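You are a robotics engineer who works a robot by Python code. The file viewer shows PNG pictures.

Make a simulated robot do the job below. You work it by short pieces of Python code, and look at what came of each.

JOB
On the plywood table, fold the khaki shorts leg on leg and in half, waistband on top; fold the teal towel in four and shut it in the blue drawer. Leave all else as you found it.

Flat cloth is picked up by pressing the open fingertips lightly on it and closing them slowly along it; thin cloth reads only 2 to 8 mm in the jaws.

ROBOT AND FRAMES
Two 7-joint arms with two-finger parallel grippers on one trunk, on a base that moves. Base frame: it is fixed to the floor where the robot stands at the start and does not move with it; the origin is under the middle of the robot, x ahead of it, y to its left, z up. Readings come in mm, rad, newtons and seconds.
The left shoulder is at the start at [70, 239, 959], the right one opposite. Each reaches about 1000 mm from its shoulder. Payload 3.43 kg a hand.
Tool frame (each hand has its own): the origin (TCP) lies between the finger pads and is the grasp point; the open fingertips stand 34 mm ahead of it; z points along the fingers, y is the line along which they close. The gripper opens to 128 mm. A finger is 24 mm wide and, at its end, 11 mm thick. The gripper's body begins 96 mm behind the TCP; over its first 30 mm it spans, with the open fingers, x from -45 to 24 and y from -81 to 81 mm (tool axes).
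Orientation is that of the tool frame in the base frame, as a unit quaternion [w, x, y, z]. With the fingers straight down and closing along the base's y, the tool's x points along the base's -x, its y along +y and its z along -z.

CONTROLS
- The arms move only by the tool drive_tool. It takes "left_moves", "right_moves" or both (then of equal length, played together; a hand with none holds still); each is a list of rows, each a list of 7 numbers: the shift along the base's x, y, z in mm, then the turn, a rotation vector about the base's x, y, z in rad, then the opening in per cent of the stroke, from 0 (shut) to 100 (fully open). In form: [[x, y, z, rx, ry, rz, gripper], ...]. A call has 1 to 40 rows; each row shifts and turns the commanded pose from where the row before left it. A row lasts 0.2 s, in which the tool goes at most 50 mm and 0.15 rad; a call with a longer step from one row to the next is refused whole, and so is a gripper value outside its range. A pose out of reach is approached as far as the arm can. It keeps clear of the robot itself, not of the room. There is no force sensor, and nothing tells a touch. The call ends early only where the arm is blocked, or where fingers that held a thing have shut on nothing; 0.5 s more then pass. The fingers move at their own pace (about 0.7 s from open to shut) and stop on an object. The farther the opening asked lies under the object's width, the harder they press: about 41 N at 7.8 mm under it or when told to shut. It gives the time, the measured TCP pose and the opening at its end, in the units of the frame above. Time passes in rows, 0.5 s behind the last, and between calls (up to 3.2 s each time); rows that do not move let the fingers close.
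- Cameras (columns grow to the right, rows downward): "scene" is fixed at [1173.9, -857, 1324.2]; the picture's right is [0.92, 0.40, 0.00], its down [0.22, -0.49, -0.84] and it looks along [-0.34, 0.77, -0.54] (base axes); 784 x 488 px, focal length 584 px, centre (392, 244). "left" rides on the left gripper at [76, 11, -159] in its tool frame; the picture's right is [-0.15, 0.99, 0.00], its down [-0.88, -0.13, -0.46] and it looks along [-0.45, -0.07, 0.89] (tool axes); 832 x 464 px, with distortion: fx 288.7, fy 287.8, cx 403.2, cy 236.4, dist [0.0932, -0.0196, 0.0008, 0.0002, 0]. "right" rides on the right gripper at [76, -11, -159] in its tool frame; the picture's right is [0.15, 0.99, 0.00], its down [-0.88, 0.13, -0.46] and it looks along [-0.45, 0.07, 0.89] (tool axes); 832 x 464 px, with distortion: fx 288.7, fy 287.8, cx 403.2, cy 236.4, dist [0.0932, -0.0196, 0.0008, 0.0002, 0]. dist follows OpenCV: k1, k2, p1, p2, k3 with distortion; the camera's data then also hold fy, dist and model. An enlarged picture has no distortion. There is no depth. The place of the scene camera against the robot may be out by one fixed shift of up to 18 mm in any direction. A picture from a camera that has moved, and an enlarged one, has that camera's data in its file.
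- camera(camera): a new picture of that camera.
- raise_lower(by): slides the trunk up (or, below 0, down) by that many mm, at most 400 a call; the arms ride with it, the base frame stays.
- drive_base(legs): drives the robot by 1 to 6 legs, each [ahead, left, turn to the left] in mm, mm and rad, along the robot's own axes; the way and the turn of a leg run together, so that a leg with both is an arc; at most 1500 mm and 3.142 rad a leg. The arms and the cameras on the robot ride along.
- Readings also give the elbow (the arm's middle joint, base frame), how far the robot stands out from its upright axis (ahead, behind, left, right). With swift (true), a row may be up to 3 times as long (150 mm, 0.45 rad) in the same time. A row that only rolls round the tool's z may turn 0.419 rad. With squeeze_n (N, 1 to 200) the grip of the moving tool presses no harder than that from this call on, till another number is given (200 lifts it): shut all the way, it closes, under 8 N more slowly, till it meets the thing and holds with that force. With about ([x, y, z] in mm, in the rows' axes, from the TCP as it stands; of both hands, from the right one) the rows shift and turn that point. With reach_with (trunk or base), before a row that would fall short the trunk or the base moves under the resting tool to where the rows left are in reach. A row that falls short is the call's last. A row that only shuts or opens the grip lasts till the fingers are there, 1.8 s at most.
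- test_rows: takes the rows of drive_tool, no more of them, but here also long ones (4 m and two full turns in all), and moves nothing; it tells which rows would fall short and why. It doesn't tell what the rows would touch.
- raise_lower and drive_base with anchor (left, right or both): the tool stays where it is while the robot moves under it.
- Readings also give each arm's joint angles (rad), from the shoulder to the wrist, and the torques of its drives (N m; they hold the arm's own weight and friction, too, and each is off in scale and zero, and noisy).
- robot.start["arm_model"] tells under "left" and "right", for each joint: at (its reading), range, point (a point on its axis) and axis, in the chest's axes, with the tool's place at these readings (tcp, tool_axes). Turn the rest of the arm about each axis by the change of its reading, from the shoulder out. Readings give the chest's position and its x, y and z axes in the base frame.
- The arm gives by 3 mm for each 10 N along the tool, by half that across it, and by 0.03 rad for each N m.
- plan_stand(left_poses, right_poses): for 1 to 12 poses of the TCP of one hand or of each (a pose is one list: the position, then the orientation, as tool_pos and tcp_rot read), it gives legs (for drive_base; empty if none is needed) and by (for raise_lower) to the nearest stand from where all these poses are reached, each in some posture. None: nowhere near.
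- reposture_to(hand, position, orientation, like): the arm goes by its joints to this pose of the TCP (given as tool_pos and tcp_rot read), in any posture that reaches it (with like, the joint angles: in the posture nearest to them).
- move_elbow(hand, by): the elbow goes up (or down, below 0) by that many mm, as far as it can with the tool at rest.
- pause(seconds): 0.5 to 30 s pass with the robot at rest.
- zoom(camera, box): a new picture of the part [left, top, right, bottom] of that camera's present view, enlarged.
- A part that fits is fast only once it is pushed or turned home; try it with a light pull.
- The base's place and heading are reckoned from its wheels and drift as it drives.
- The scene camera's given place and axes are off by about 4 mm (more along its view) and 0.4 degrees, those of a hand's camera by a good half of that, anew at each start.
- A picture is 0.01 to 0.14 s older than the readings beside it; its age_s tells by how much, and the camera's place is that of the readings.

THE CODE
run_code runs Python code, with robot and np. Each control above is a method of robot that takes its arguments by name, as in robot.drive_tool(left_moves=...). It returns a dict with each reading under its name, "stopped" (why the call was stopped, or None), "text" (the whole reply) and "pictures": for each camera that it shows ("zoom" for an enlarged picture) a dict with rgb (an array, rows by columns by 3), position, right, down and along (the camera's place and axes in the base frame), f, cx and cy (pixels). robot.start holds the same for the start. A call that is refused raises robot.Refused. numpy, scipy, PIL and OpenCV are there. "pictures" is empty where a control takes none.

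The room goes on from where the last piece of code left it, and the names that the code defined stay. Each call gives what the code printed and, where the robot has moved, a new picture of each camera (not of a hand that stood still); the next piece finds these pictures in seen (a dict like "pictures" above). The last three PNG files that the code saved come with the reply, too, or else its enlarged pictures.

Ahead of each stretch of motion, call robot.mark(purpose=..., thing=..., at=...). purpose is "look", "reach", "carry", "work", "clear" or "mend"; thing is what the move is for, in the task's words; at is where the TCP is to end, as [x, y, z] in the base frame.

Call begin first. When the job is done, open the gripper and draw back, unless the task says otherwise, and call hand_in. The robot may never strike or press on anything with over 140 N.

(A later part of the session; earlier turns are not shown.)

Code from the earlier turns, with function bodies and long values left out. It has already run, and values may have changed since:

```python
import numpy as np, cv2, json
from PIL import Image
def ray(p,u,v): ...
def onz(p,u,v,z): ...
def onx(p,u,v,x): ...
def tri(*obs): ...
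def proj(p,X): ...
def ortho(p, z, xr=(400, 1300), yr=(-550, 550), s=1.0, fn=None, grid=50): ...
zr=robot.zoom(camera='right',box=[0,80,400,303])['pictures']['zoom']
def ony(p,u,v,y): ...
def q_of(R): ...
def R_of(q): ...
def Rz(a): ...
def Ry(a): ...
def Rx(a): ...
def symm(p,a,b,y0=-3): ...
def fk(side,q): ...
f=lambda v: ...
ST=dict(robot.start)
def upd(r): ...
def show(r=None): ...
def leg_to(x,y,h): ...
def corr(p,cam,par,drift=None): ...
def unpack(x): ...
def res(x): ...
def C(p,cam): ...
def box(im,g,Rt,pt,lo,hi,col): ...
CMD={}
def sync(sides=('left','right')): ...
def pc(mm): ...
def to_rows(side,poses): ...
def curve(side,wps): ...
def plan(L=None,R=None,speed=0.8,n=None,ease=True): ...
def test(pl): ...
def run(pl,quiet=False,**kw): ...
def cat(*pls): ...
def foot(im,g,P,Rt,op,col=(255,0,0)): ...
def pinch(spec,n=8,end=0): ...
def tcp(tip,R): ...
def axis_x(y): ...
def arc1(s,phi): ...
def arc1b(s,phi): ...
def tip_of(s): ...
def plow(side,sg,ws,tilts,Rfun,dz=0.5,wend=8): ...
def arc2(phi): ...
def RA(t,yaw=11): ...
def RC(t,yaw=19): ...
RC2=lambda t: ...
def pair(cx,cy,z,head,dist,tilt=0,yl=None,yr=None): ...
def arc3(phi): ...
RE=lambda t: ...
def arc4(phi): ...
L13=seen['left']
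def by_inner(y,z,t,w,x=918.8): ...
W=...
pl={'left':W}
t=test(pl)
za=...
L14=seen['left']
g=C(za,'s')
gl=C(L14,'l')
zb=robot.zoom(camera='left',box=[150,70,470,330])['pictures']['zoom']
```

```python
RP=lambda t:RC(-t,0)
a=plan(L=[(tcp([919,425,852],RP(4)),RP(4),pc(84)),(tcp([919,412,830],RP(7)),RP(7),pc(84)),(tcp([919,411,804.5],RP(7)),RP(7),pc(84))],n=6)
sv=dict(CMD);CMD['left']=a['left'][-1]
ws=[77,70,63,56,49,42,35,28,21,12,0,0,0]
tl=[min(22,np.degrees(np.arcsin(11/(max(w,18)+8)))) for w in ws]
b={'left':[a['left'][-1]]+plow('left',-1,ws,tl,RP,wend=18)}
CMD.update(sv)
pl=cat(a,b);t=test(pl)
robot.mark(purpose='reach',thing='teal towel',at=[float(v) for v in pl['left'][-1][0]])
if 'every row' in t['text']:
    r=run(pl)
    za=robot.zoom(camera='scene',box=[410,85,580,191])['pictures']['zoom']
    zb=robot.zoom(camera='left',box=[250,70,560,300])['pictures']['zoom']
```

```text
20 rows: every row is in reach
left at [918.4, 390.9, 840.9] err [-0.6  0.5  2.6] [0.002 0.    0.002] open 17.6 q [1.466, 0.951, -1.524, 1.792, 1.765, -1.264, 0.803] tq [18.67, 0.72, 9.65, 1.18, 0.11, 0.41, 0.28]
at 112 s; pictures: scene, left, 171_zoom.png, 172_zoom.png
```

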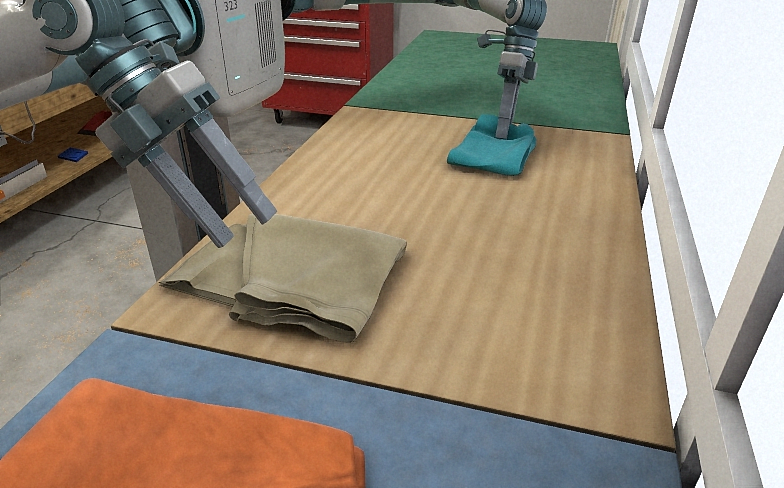

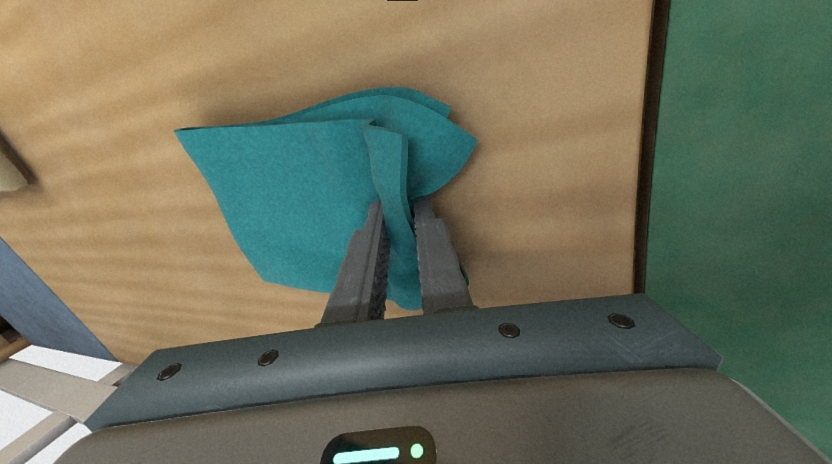

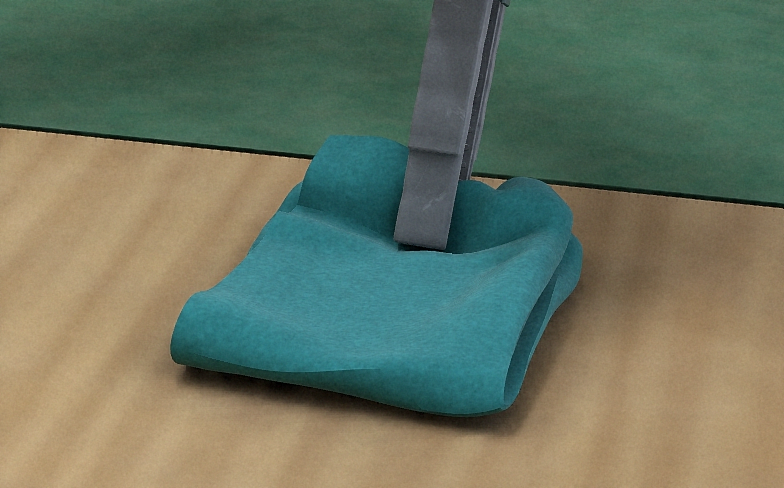

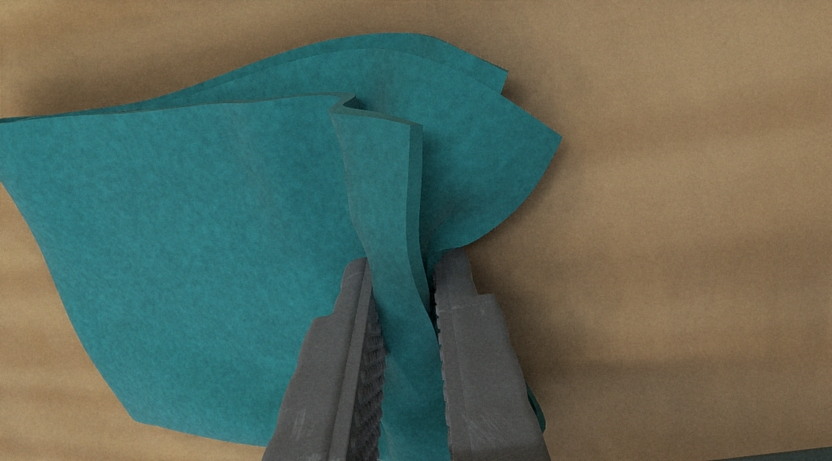

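```python
pl=plan(L=[(tcp([919,358,865],RP(20)),RP(20),0),(tcp([915,305,950],RP(15)),RP(15),0),(tcp([900,290,1095],RC(-10,12)),RC(-10,12),0)],
        R=[([815,-300,1000],RA(-38,104),pc(58)),([850,-170,995],RA(-42,114),pc(52)),([890,-10,985],RA(-45,123),pc(46))],speed=0.7)
t=test(pl)
robot.mark(purpose='carry',thing='teal towel',at=[900,296,1128])
if 'every row' in t['text']:
    r=run(pl)
    za=robot.zoom(camera='scene',box=[400,0,640,170])['pictures']['zoom']
```

```text
13 rows: every row is in reach
left at [898.4, 295.8, 1129.2] err [-0.4  0.   0.7] [ 0.003  0.008 -0.005] open 16.3 q [1.99, 0.639, -1.457, 1.682, 2.005, -1.714, 1.344] tq [23.64, -2.81, 10.89, -3.28, 0.14, 0.28, 0.2]
right at [889.1, -11.1, 984.9] err [-0.9 -1.1 -0.1] [-0.003 -0.001 -0.002] open 46.2 q [1.911, 0.939, -1.799, 2.372, -2.075, 0.984, -0.504] tq [16.38, -2.56, 8.17, -2.74, -0.22, -0.59, -0.04]
at 117 s; pictures: scene, right, left, 176_zoom.png
```

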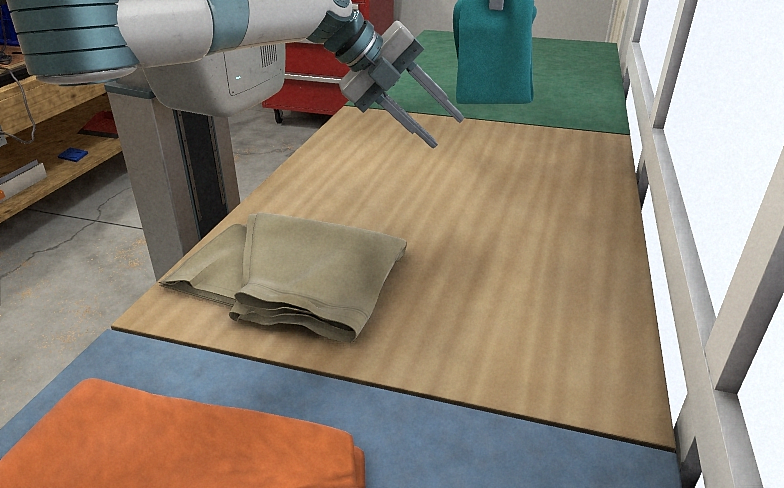

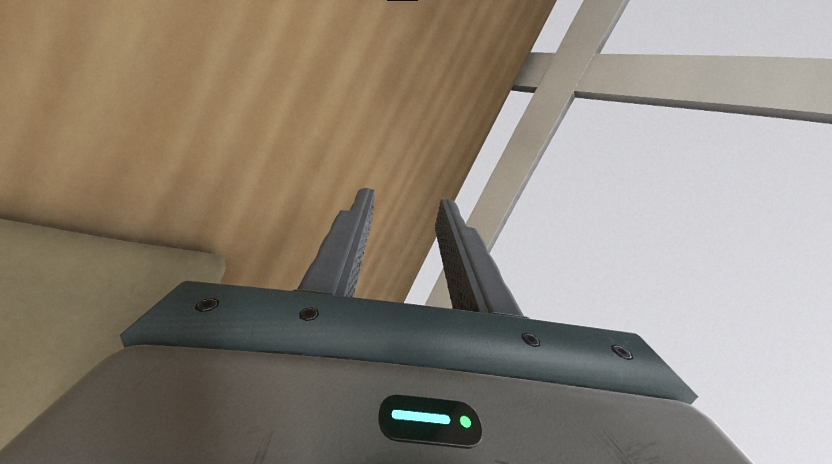

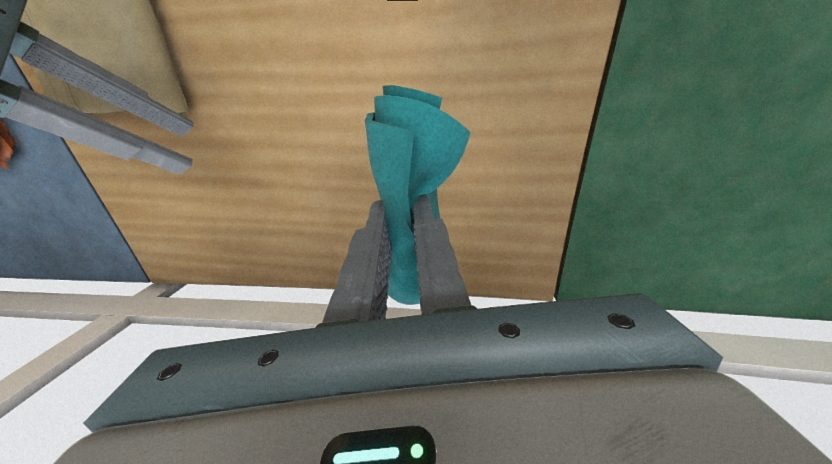

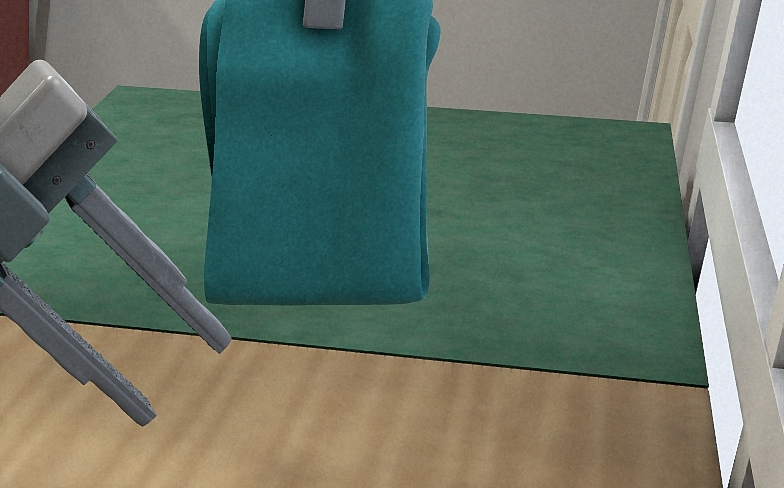

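```python
print('hang bottom',ony(C(za,'s'),320,303,285).round())
hd=7.4;nD=np.array([np.cos(np.radians(hd)),np.sin(np.radians(hd)),0]);tD=np.array([-nD[1],nD[0],0])
H=np.array([589,-694,675.])
def as_here(stand,P,R):
    x0,y0,h0=ST['robot x, y, heading'];Q=Rz(np.degrees(h0-stand[2]))
    return Q@(np.array(P)-[stand[0],stand[1],0])+[x0,y0,0],Q@R
RH=RA(-55,90+hd)
for stand in[(-50,-380,-0.45),(-90,-400,-0.4)]:
    seqR=[(H-100*nD+[0,0,90],RH),(H-14*RH[:,2],RH),(H-280*nD-14*RH[:,2],RH),(H-330*nD+[0,0,40],RH)]
    c=H-110*nD
    seqL=[(tcp(c-60*tD+[0,0,330],RC(-10,hd)),RC(-10,hd)),(tcp(c-70*tD+[0,0,110],RC(-10,hd)),RC(-10,hd)),(tcp(c+70*tD+[0,0,-50],RC(-15,hd)),RC(-15,hd))]
    for s,seq in(('right',seqR),('left',seqL)):
        poses=[as_here(stand,P,R)+(CMD[s][2],) for P,R in seq]
        print(stand,s,robot.test_rows(**{s+'_moves':to_rows(s,poses)})['text'])
```

```text
hang bottom [914. 285. 915.]
(-50, -380, -0.45) right every row is in reach
(-50, -380, -0.45) left every row is in reach
(-90, -400, -0.4) right every row is in reach
(-90, -400, -0.4) left every row is in reach
at 118 s; pictures: scene
```

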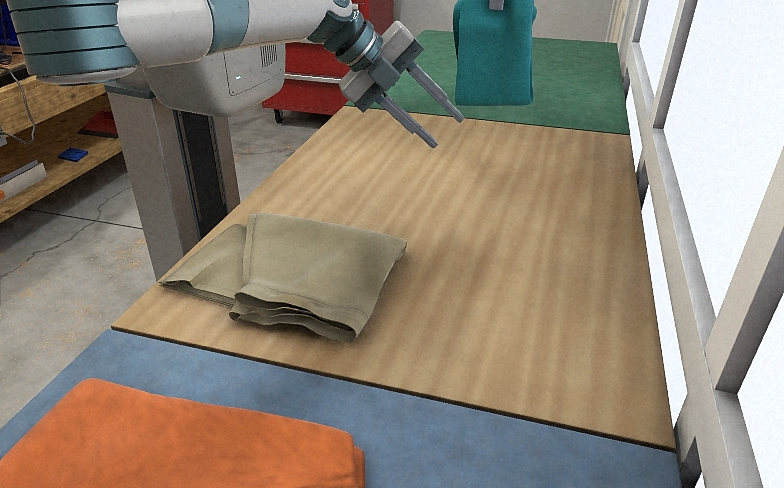

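```python
za2=robot.zoom(camera='scene',box=[400,0,640,170])['pictures']['zoom']
r=robot.zoom(camera='left',box=[290,70,540,320]);print(r['text'][:300])
```

```text
1.87 times; it has an f, cx and cy of its own
at 118 s; pictures: 183_zoom.png, 184_zoom.png
```

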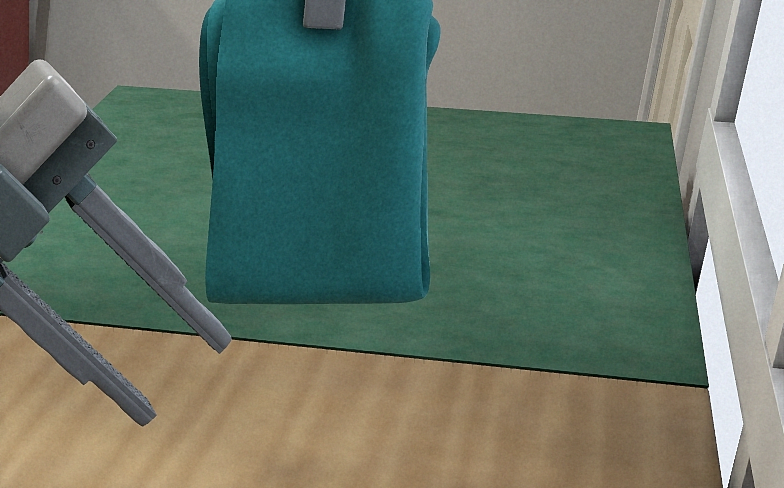

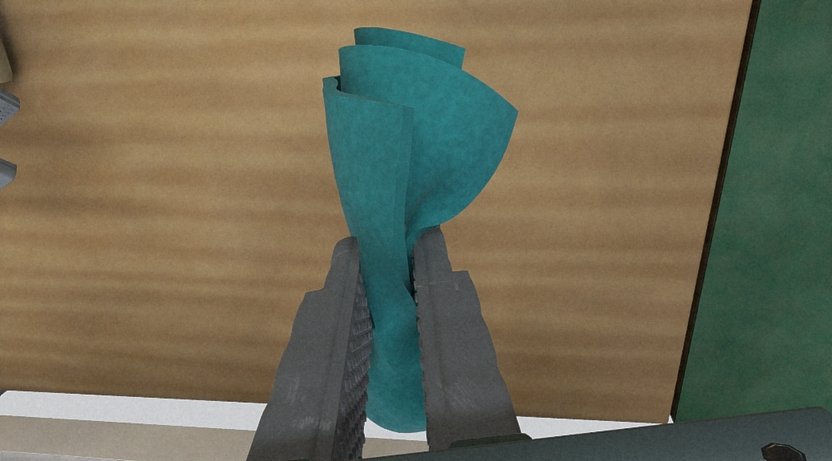

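```python
robot.mark(purpose='carry',thing='teal towel',at=[530,-500,1128])
r=robot.drive_base(legs=[leg_to(-60,-385,-0.45)]);show(r);sync()
```

```text
left [535.0, -485.0, 1128.4] [-0.01, 0.106, 0.991, -0.085] open 16.2 q [1.991, 0.641, -1.459, 1.689, 2.002, -1.712, 1.353] tq [24.57, -4.59, 10.48, -2.81, 0.29, 0.38, 0.08] elb [504.0, -128.0, 1250.0]
right [400.7, -761.0, 984.6] [0.251, 0.602, 0.701, 0.289] open 46.2 q [1.911, 0.937, -1.799, 2.37, -2.075, 0.984, -0.506] tq [16.4, -2.29, 8.36, -2.17, -0.25, -0.42, 0.03] elb [15.0, -1043.0, 1184.0]
base [-56.5, -383.9, -0.431] chest [-49.8, -389.8, 1098.0] t 121.3
at 121 s; pictures: scene, right, left
```

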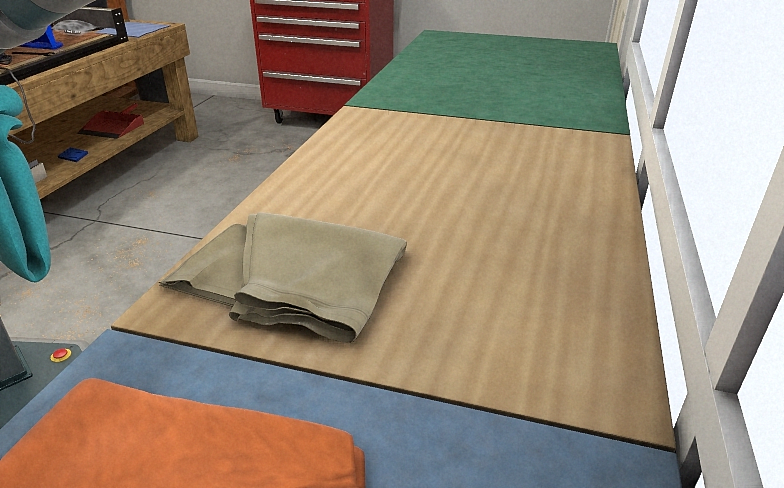

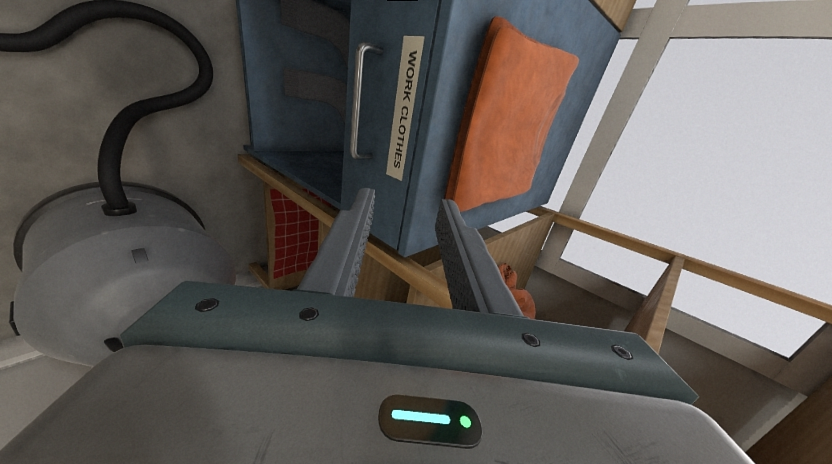

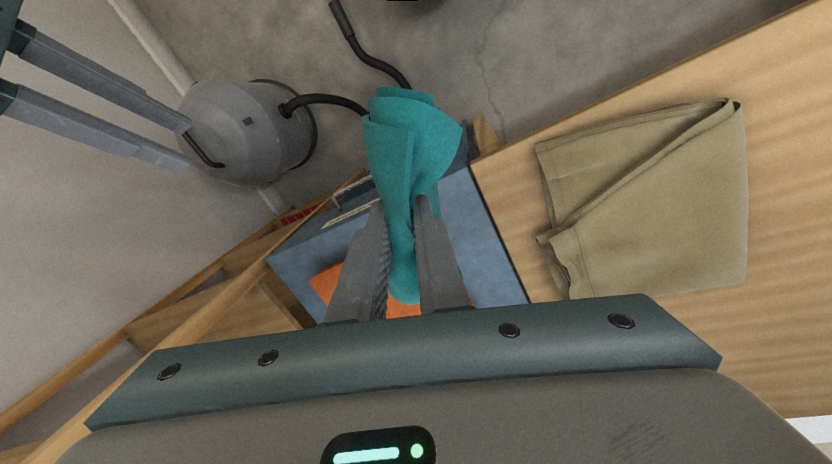

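```python
R15,L15=seen['right'],seen['left']
zh2=robot.zoom(camera='right',box=[230,0,560,270])['pictures']['zoom']
zl2=robot.zoom(camera='left',box=[160,60,400,290])['pictures']['zoom']
gr=C(R15,'r');gl=C(L15,'l')
print('t_nr',onz(gl,469,166,800).round(1),'blue far corner',tri((gr,404,256),(gl,266,261)),onz(gr,404,256,800).round(1),onz(gl,266,261,800).round(1))
print('hose port',tri((gr,118,208),(gl,287,108)),'vac switch',tri((gr,139,255),(gl,248,121)))
```

```text
t_nr [ 593.2 -449.   800. ] blue far corner (array([ 665.5, -927.6,  790.2]), [1.8, 1.8]) [ 654.5 -922.3  800. ] [ 660.8 -915.3  800. ]
hose port (array([  349.6, -1051.4,   188.3]), [10.0, 10.0]) vac switch (array([  357.6, -1083.3,   378.6]), [3.6, 3.6])
at 123 s; pictures: 187_zoom.png, 188_zoom.png
```

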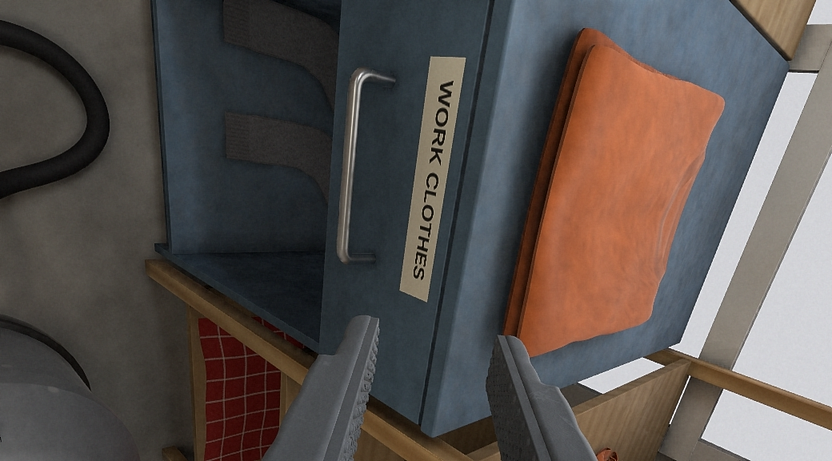

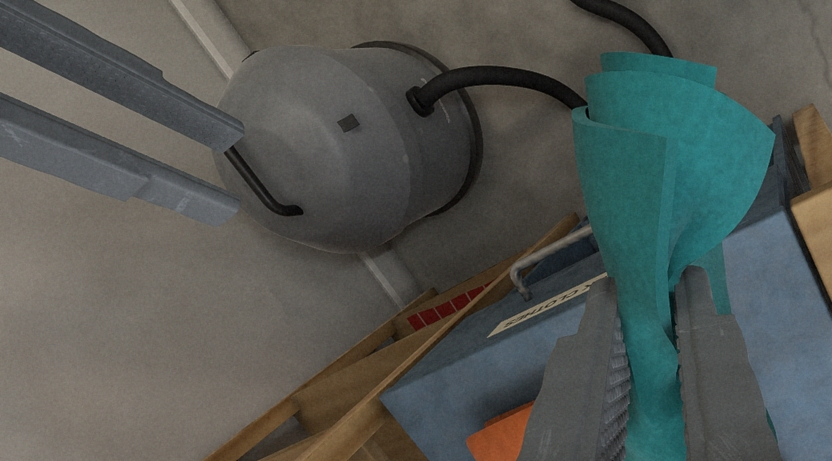

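```python
g1=C(zh2,'r');g2=C(zl2,'l');g0=C(zr,'r')
print('far bend',tri((g1,343,256),(g2,515,270)),tri((g1,343,256),(g2,515,270),(g0,217,147)))
print('far base',tri((g1,374,258),(g2,527,296)),tri((g1,374,258),(g2,527,296),(g0,237,199)))
print('label',tri((g1,428,302),(g2,488,337)),tri((g1,428,302),(g2,488,337),(g0,84,239)))
print('near bend',tri((g1,358,75),(g0,436,148)),'near base',tri((g1,392,79),(g0,455,203)))
print('label near',tri((g1,466,57),(g0,415,245)))
def onplane(p,u,v,P0,n):
    o,d=ray(p,u,v);return o+d*((np.array(P0)-o)@n)/(d@n)
P0=tri((g1,428,302),(g2,488,337),(g0,84,239))[0]
for nm,uv in(('front bottom',(330,180)),('front top',(457,200)),('top edge',(478,200)),('front far-bottom',(319,350))):print(nm,onplane(g1,*uv,P0,nD).round())
print('front near-bottom',onplane(g0,681,180,P0,nD).round())
```

```text
far bend (array([ 602.1, -773. ,  667. ]), [3.5, 3.5]) (array([ 602.1, -773. ,  666.2]), [3.9, 3.1, 0.8])
far base (array([ 633.6, -768.6,  677.4]), [4.0, 4.0]) (array([ 637.6, -769.5,  670.2]), [5.5, 4.2, 3.5])
label (array([ 642.2, -789.8,  757. ]), [4.3, 4.3]) (array([ 642.7, -790. ,  755.3]), [5.0, 3.7, 1.4])
near bend (array([ 581.2, -618.7,  667.1]), [2.7, 2.7]) near base (array([ 620.3, -609.6,  666.7]), [2.2, 2.2])
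label near (array([ 618.4, -590.3,  753.6]), [1.9, 1.9])
front bottom [ 632. -710.  587.]
front top [ 631. -697.  774.]
top edge [ 630. -692.  797.]
front far-bottom [ 658. -910.  589.]
front near-bottom [ 599. -456.  584.]
at 123 s; pictures: none, as the robot has not moved
```

```python
H=np.array([591.5,-696,667.]);RH=RA(-52,90+hd);print(RH[:,2],RH[:,1])
G=H-18*RH[:,2]   # TCP so that the bar is 16 mm behind the tips
pl=plan(R=[(G-62*RH[:,2]-45*nD+[0,0,70],RH,pc(42)),(G-62*RH[:,2],RH,pc(40))]);t=test(pl)
robot.mark(purpose='reach',thing='blue drawer',at=[float(v) for v in G])
if 'every row' in t['text']:
    r=run(pl)
    zh3=robot.zoom(camera='right',box=[250,30,560,300])['pictures']['zoom']
    im=zh3['rgb'].copy();g3=C(zh3,'r')
    uv=proj(g3,[H-77*tD,H+77*tD]).round().astype(int);cv2.line(im,tuple(uv[0]),tuple(uv[1]),(255,0,0),1)
    Image.fromarray(im).save('zr.png')
```

```text
[ 0.7814  0.1015 -0.6157] [0.6105 0.0793 0.788 ]
9 rows: every row is in reach
right at [527.6, -704.2, 716.2] err [-1.4 -0.1 -0.1] [-0.002  0.001  0.004] open 40.2 q [1.1, 0.614, -1.611, 1.916, -2.866, 0.871, -0.415] tq [19.48, 2.1, 9.29, 1.97, -0.39, -0.61, -0.06]
at 126 s; pictures: scene, right, zr.png
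```

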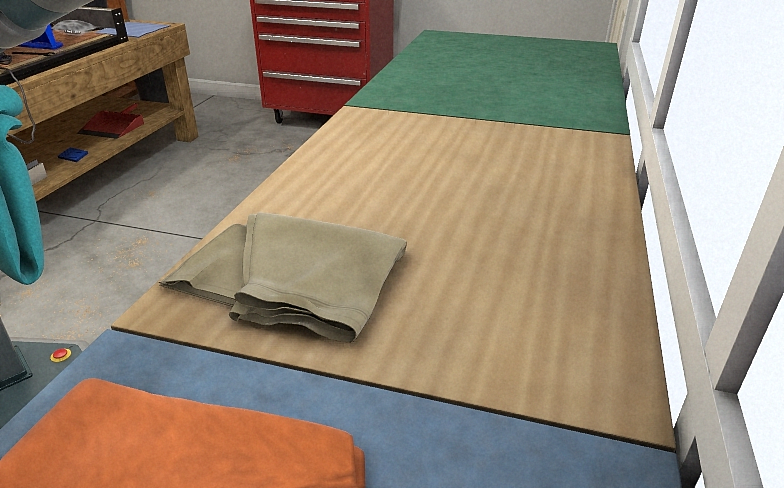

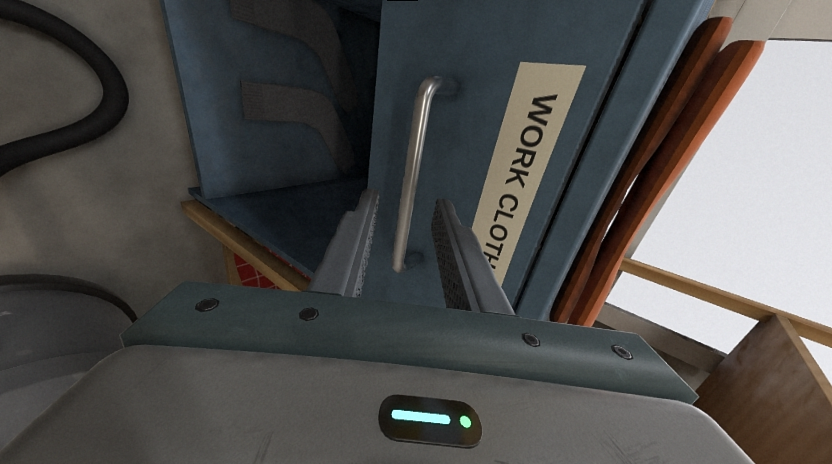

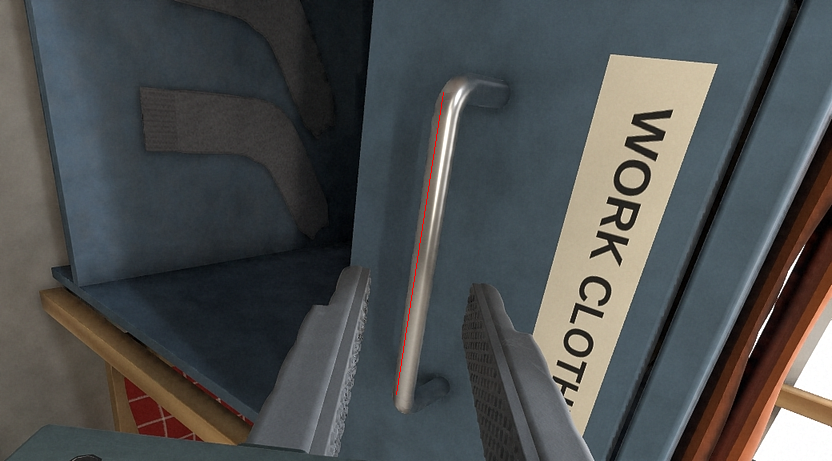

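```python
print('label',tri((g1,466,57),(g3,717,64)),tri((g1,430,57),(g3,610,55)))
print('near bend',tri((g1,358,75),(g3,458,87)),'far bend',tri((g1,343,256),(g3,404,405)))
# bar as a line along tD: intersect planes
def line_fit(obs):
    A=[];b=[]
    for p,u,v in obs:
        o,d=ray(p,u,v);m=np.cross(d,tD);m/=np.linalg.norm(m);A.append([m@nD,m[2]]);b.append(m@o)
    return np.linalg.lstsq(np.array(A),np.array(b),rcond=None)[0]
nb,zb_=line_fit([(g3,429,240),(g3,443,150),(g1,348,170),(g1,352,120),(g0,330,146)]);print(nb,zb_,H@nD)
lab=tri((g1,430,57),(g3,610,55))[0];print('front n',lab@nD)
H=H+nD*(nb-H@nD);H[2]=zb_;G=H-18*RH[:,2];print(H)
a=plan(R=[(G,RH,pc(38))],n=4);a['right']+=[(G,RH,pc(20)),(G,RH,0),(G,RH,0)]
sv=dict(CMD);CMD['right']=a['right'][-1];b=plan(R=[(G-270*nD,RH,0)],n=10);CMD.update(sv)
t=test(cat(a,b))
```

```text
label (array([ 612.9, -592.4,  761. ]), [0.8, 0.8]) (array([ 612.2, -593.5,  721.3]), [1.0, 1.0])
near bend (array([ 577.6, -619.4,  676. ]), [2.0, 2.0]) far bend (array([ 598.3, -774.2,  675.9]), [0.2, 0.2])
492.30968664968776 674.5570047999913 496.9317573316143
front n 530.6608990421445
[ 586.9164 -696.5953  674.557 ]
17 rows: every row is in reach
at 126 s; pictures: scene
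```

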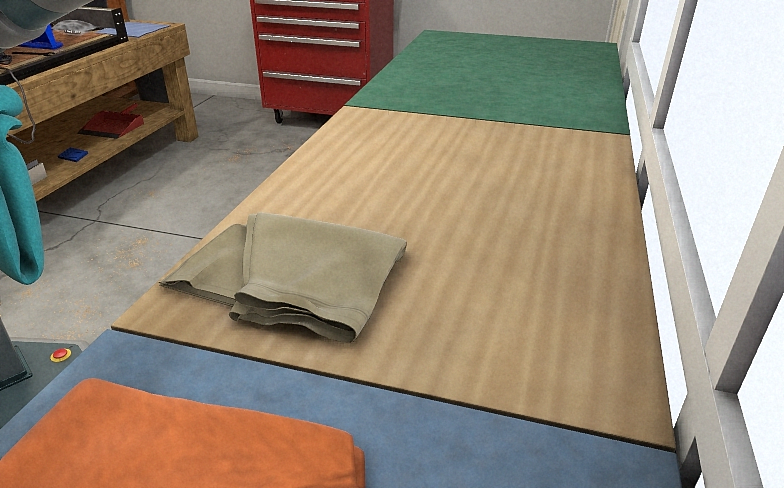

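```python
r=run(a)
zh4=robot.zoom(camera='right',box=[290,110,540,300])['pictures']['zoom']
```

```text
right at [571.3, -698.6, 685.5] err [-1.6 -0.2 -0.1] [-0.     0.003  0.003] open 11.7 q [1.082, 0.52, -1.609, 1.73, -2.855, 0.782, -0.445] tq [21.72, 0.73, 9.62, 3.08, -0.48, -0.77, -0.01]
at 128 s; pictures: scene, right, 196_zoom.png
```

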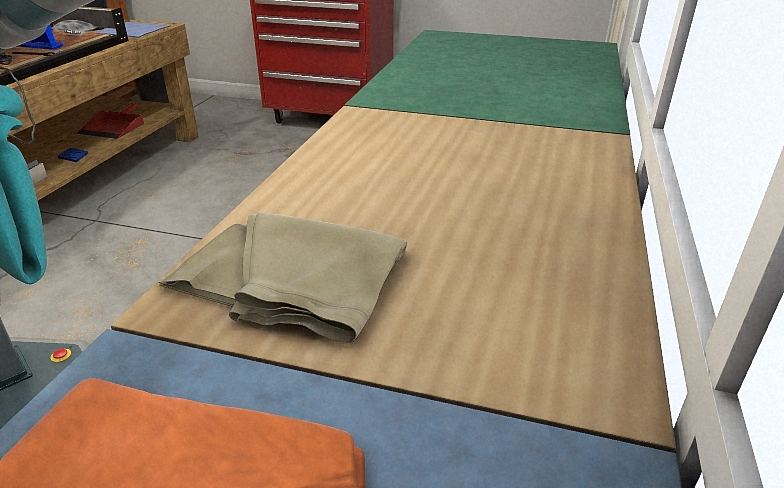

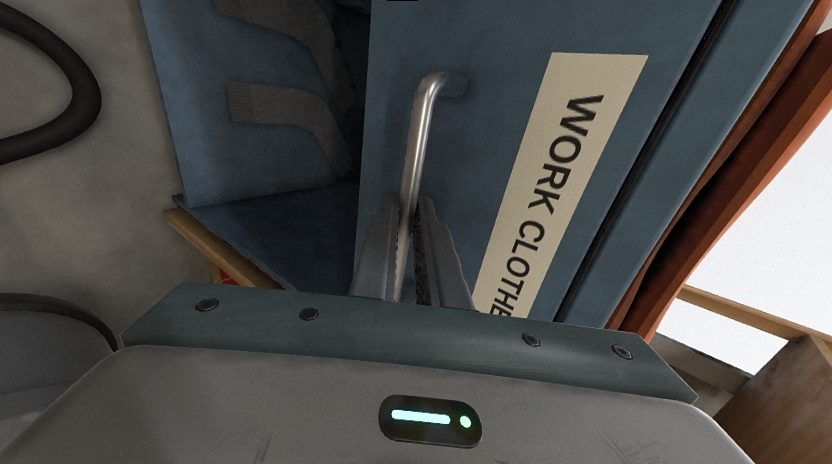

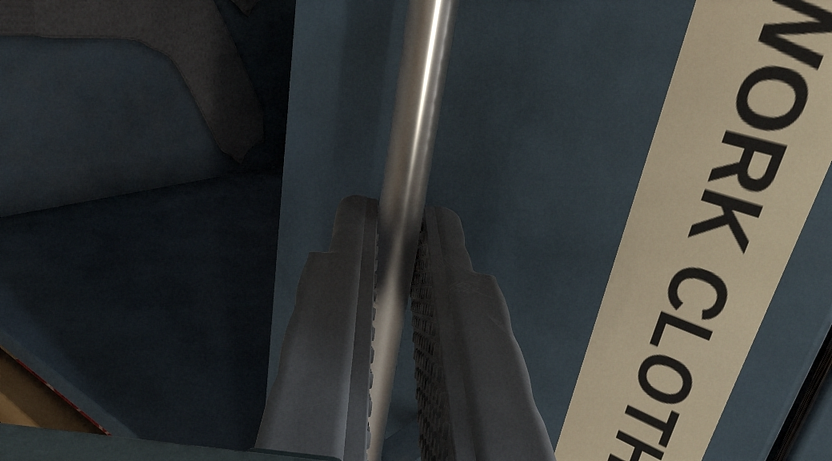

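```python
hd=7.6;nD=np.array([np.cos(np.radians(hd)),np.sin(np.radians(hd)),0]);tD=np.array([-nD[1],nD[0],0])
ds=[4,12,26,46,72,100,128,156,182,202,215]
robot.mark(purpose='work',thing='blue drawer',at=[float(v) for v in G-260*nD])
r=run({'right':[(G-d*nD,RH,0) for d in ds]})
L16=robot.camera(camera='left')['pictures']['left']
Image.fromarray(L16['rgb']).save('l.png')
```

```text
right at [358.7, -726.3, 685.1] err [-1.   0.6 -0.5] [ 0.004 -0.     0.008] open 11.7 q [0.169, 0.693, -0.702, 2.271, -2.852, 1.012, -1.112] tq [10.31, 9.44, 7.27, 5.98, -0.81, -1.11, 0.04]
at 131 s; pictures: scene, right, l.png
```

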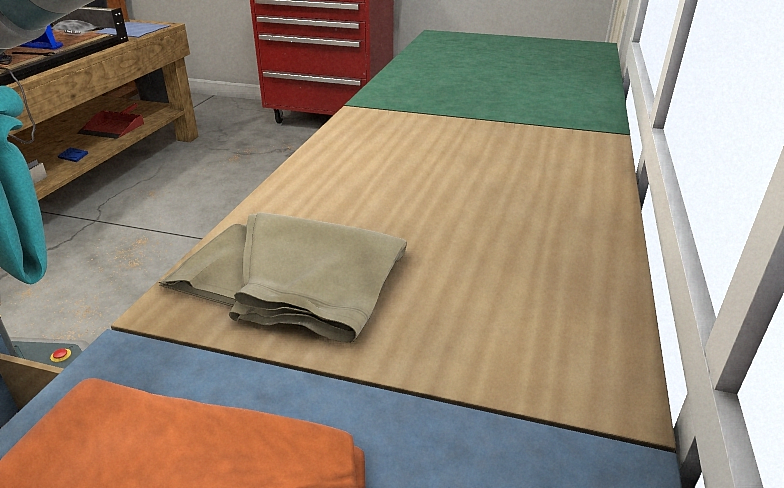

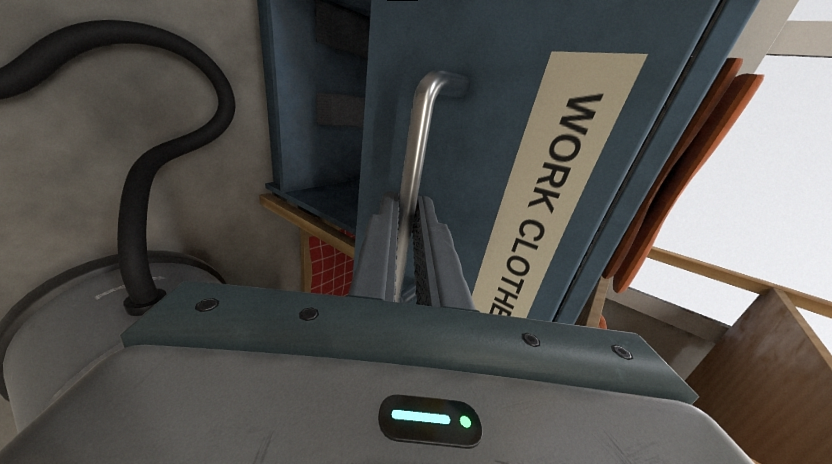

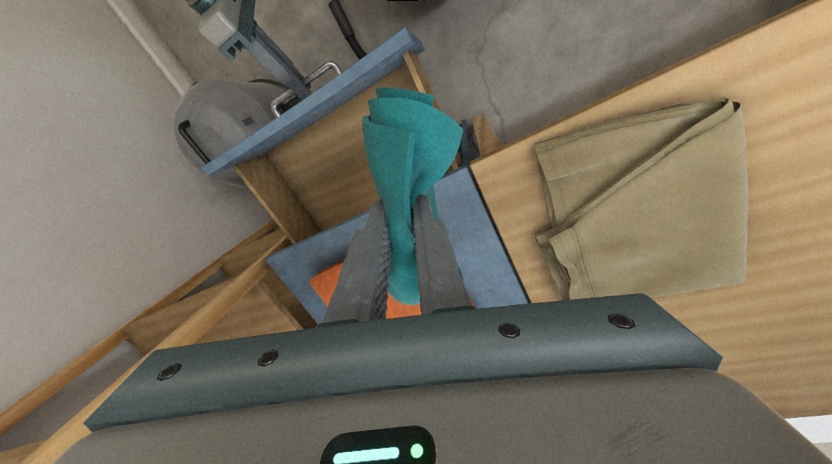

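```python
zd=robot.zoom(camera='left',box=[190,10,500,280])['pictures']['zoom']
zs=robot.zoom(camera='scene',box=[0,320,160,440])['pictures']['zoom']
```

```text
at 131 s; pictures: 201_zoom.png, 202_zoom.png
```

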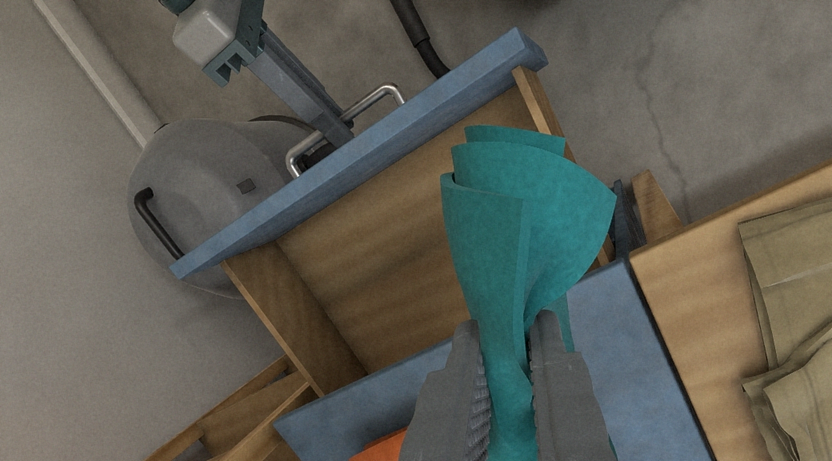

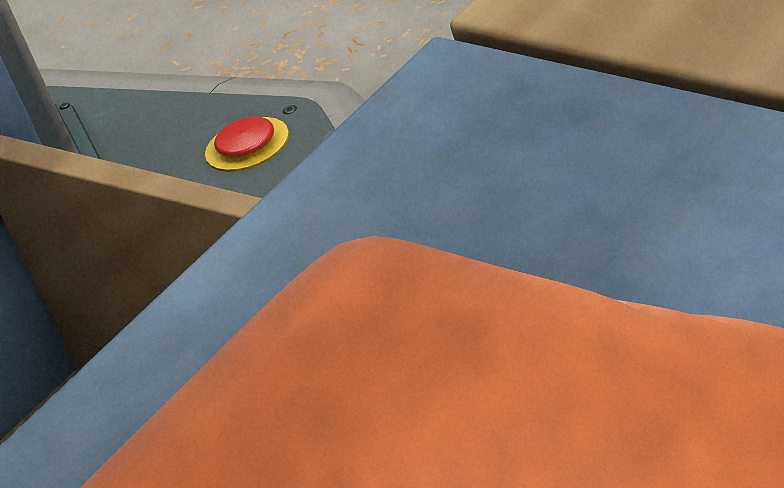

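```python
gd=C(zd,'l');gs=C(zs,'s')
def ntz(P): return np.array([P@nD,P@tD,P[2]]).round(1)
def W_(n,t,z): return n*nD+t*tD+np.array([0,0,z])
def line_n(obs):
    A=[];b=[]
    for p,u,v in obs:
        o,d=ray(p,u,v);m=np.cross(d,nD);m/=np.linalg.norm(m);A.append([m@tD,m[2]]);b.append(m@o)
    return np.linalg.lstsq(np.array(A),np.array(b),rcond=None)[0]
print('handle',ntz(H),'cam',ntz(gd['position']))
tl_,zt_=line_n([(gd,513,72),(gd,538,128),(gs,100,182),(gs,220,213)]);print('left wall inner top',tl_,zt_)
print('front top corners',[ntz(onz(gd,*uv,778)) for uv in[(516,27),(529,43),(169,267),(178,279)]])
print('right wall top inner',[ntz(onz(gd,*uv,zt_)) for uv in[(227,261),(325,395)]],'left',[ntz(onz(gd,*uv,zt_)) for uv in[(513,72),(524,67)]])
tr_=ntz(onz(gd,227,261,zt_))[1]
print('floor at right wall',[ntz(onplane(gd,*uv,tr_*tD,tD)) for uv in[(276,241),(368,374)]])
print('top edge',[ntz(onz(gd,*uv,800)) for uv in[(273,423),(450,340),(625,258)]])
print('left tip',ntz(tip_of('left')),CMD['left'][1][:,1])
```

```text
handle [ 489.6 -768.1  674.6] cam [ 406.5 -488.4 1282.3]
left wall inner top -556.3473928498216 724.1101693731295
front top corners [array([ 316.3, -532.3,  778. ]), array([ 331.4, -527.9,  778. ]), array([ 318.3, -989. ,  778. ]), array([ 333.6, -989.5,  778. ])]
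right wall top inner [array([ 339. , -962.8,  724.1]), array([ 543.3, -964.6,  724.1])] left [array([ 336.3, -556.1,  724.1]), array([ 337.8, -545. ,  724.1])]
floor at right wall [array([ 338.6, -962.8,  617.2]), array([ 567.8, -962.8,  617.6])]
top edge [array([ 529.3, -991.8,  800. ]), array([ 527.4, -722. ,  800. ]), array([ 526.1, -524.7,  800. ])]
left tip [ 464.1 -556.9 1094.9] [ 0.2083  0.9631 -0.1705]
at 131 s; pictures: none, as the robot has not moved
```

```python
RT=lambda t:RC(-t,hd)
pl=plan(L=[(tcp(W_(430,-700,1065),RC(-10,0)),RC(-10,0),0),(tcp(W_(412,-860,975),RT(10)),RT(10),0)],R=[(G-245*nD,RH,0),(G-268*nD,RH,0)],n=11)
t=test(pl)
robot.mark(purpose='carry',thing='teal towel',at=[float(v) for v in tcp(W_(412,-690,632),RT(20))])
if 'every row' in t['text']:
    r=run(pl)
```

```text
11 rows: every row is in reach
left at [519.4, -793.2, 1008.7] err [-1.9 -1.1  0.2] [-0.    -0.001 -0.006] open 16.0 q [1.836, -0.04, -1.618, 1.049, 1.812, -1.477, 1.649] tq [28.61, 2.64, 10.54, -2.88, 0.09, 0.18, 0.22]
right at [306.0, -733.2, 685.1] err [-1.2  0.7 -0.5] [ 0.005 -0.001  0.007] open 11.7 q [-0.005, 0.744, -0.588, 2.367, -2.861, 0.981, -1.152] tq [7.53, 10.83, 7.47, 5.77, -0.88, -0.69, -0.02]
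at 134 s; pictures: scene, right, left
```

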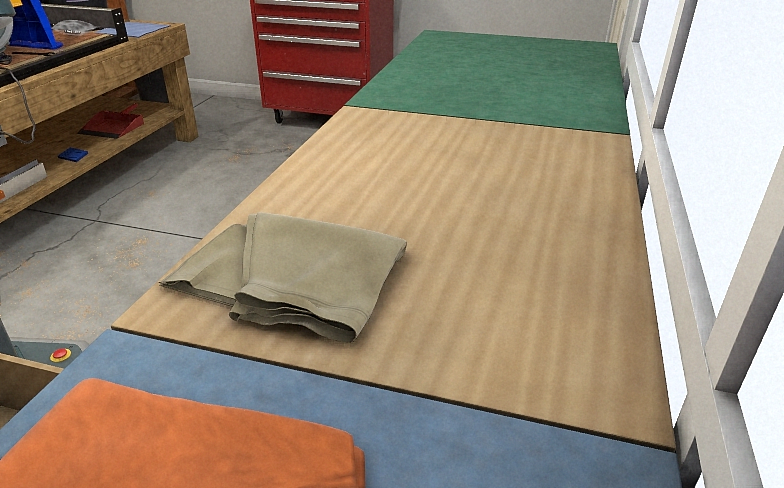

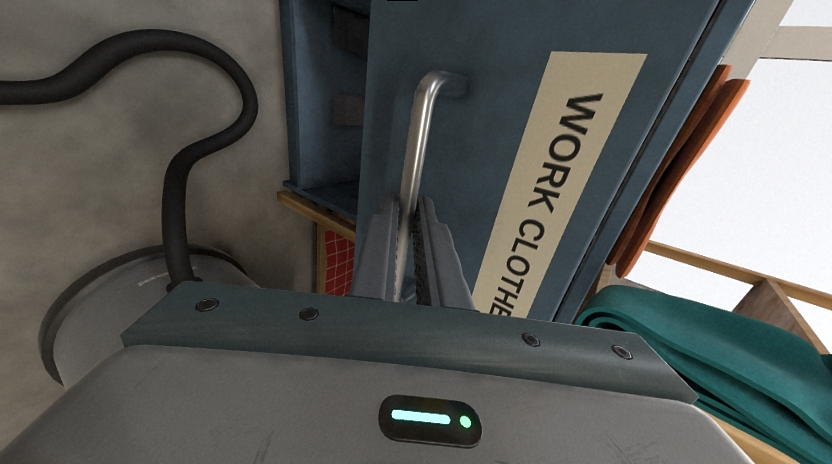

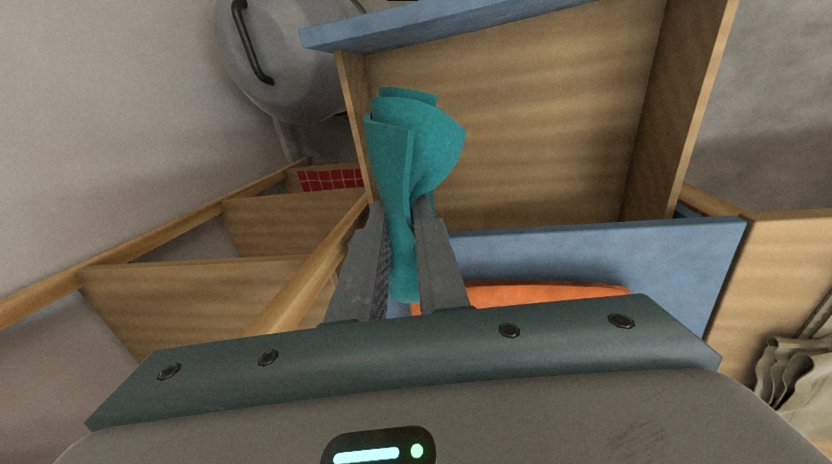

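```python
L17=seen['left'];gl=C(L17,'l')
print('left wall top',line_n([(gd,513,72),(gd,538,128),(gl,722,0),(gl,667,215),(gs,100,182)]))
print('right wall top',line_n([(gd,227,261),(gd,325,395),(gl,341,53),(gl,374,200)]))
print('right floor',line_n([(gd,276,241),(gd,368,374),(gl,366,56),(gl,372,95)]))
print('left floor',[ntz(onplane(gl,*uv,-556*tD,tD)) for uv in[(620,218),(665,10)]])
print('front inner top',[ntz(onz(gl,*uv,778)) for uv in[(303,47),(450,16)]],'top edge',[ntz(onz(gl,*uv,800)) for uv in[(460,239),(745,222)]])
ZF=615
lay=[(W_(410,-872,ZF+225),10),(W_(410,-850,ZF+183),11),(W_(410,-805,ZF+140),13),(W_(410,-755,ZF+88),16),(W_(410,-714,ZF+45),19),(W_(410,-694,ZF+24),20)]
pl=plan(L=[(tcp(P,RT(t)),RT(t),0) for P,t in lay],speed=0.62);t=test(pl)
```

```text
left wall top [-556.5001  723.7472]
right wall top [-966.6058  720.733 ]
right floor [-964.5643  614.9743]
left floor [array([ 601.4, -556. ,  620.8]), array([ 306.9, -556. ,  612.4])]
front inner top [array([ 279. , -991.5,  778. ]), array([ 279.8, -823.5,  778. ])] top edge [array([ 530.5, -826.1,  800. ]), array([ 526.4, -528.3,  800. ])]
15 rows: every row is in reach
at 134 s; pictures: scene
```

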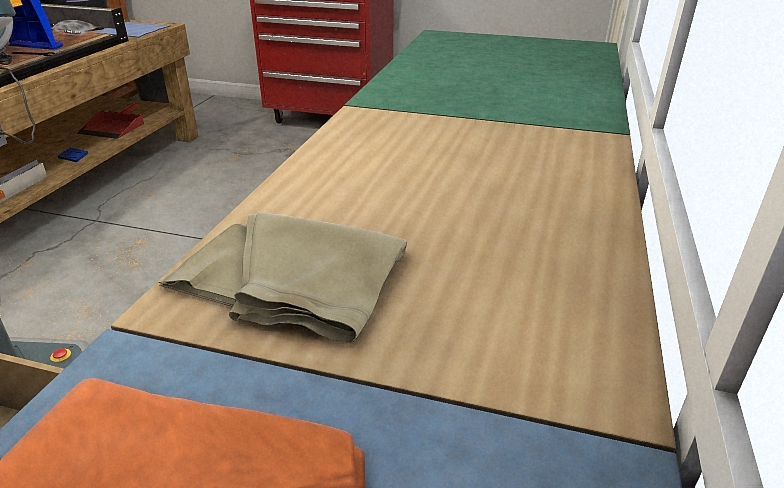

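```python
r=run(pl);print(ST['left_elbow'])
zb=robot.zoom(camera='left',box=[130,40,560,300])['pictures']['zoom']
```

```text
left at [494.5, -622.6, 670.9] err [-2.1 -0.4 -0. ] [ 0.003  0.001 -0.001] open 16.0 q [1.414, 0.417, -1.916, 1.749, 1.173, -0.883, 2.049] tq [26.41, -0.66, 9.93, 1.14, 0.11, 0.58, 0.16]
[530.0, -233.0, 1024.0]
at 137 s; pictures: scene, left, 209_zoom.png
```

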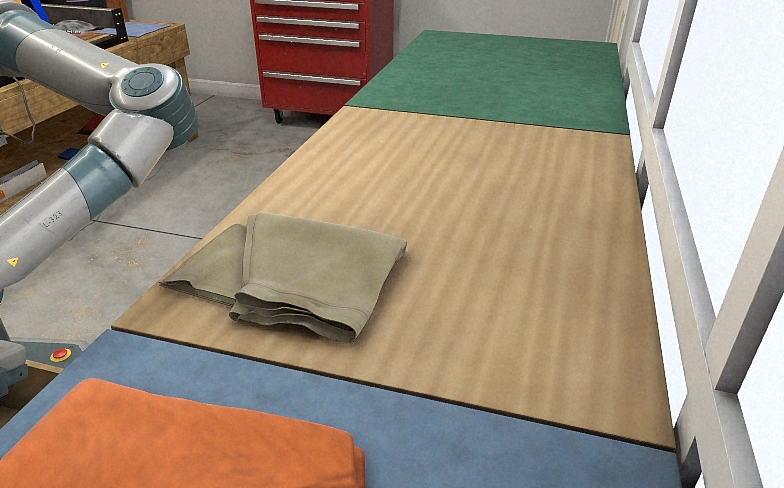

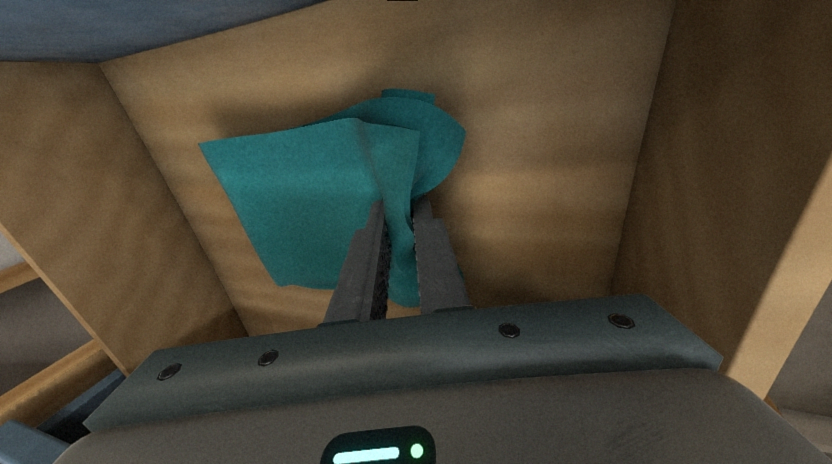

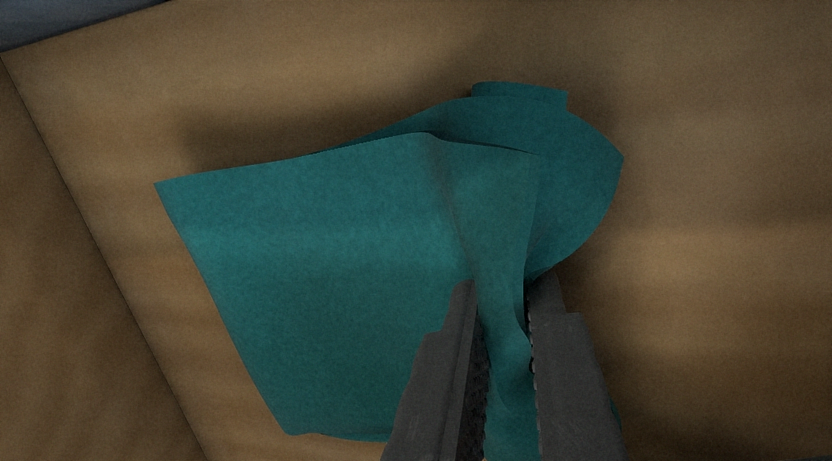

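```python
p,R,g=CMD['left'];F=p+34*R[:,2]-8*R[:,1];rows=[]
for w,t in[(34,16),(56,11),(76,7),(86,5)]:
    RR=RT(t);rows.append((F-34*RR[:,2]+w/2*RR[:,1],RR,pc(w)))
robot.mark(purpose='clear',thing='teal towel',at=[float(v) for v in rows[-1][0]])
r=run({'left':rows})
zb=robot.zoom(camera='left',box=[100,40,560,320])['pictures']['zoom']
```

```text
left at [491.5, -596.4, 672.6] err [-1.6 -0.7  0.7] [ 0.001 -0.002 -0.   ] open 86.1 q [1.471, 0.337, -1.951, 1.677, 1.382, -1.091, 1.965] tq [26.76, 0.06, 9.55, 1.04, -0.06, 0.13, 0.16]
at 139 s; pictures: scene, left, 212_zoom.png
```

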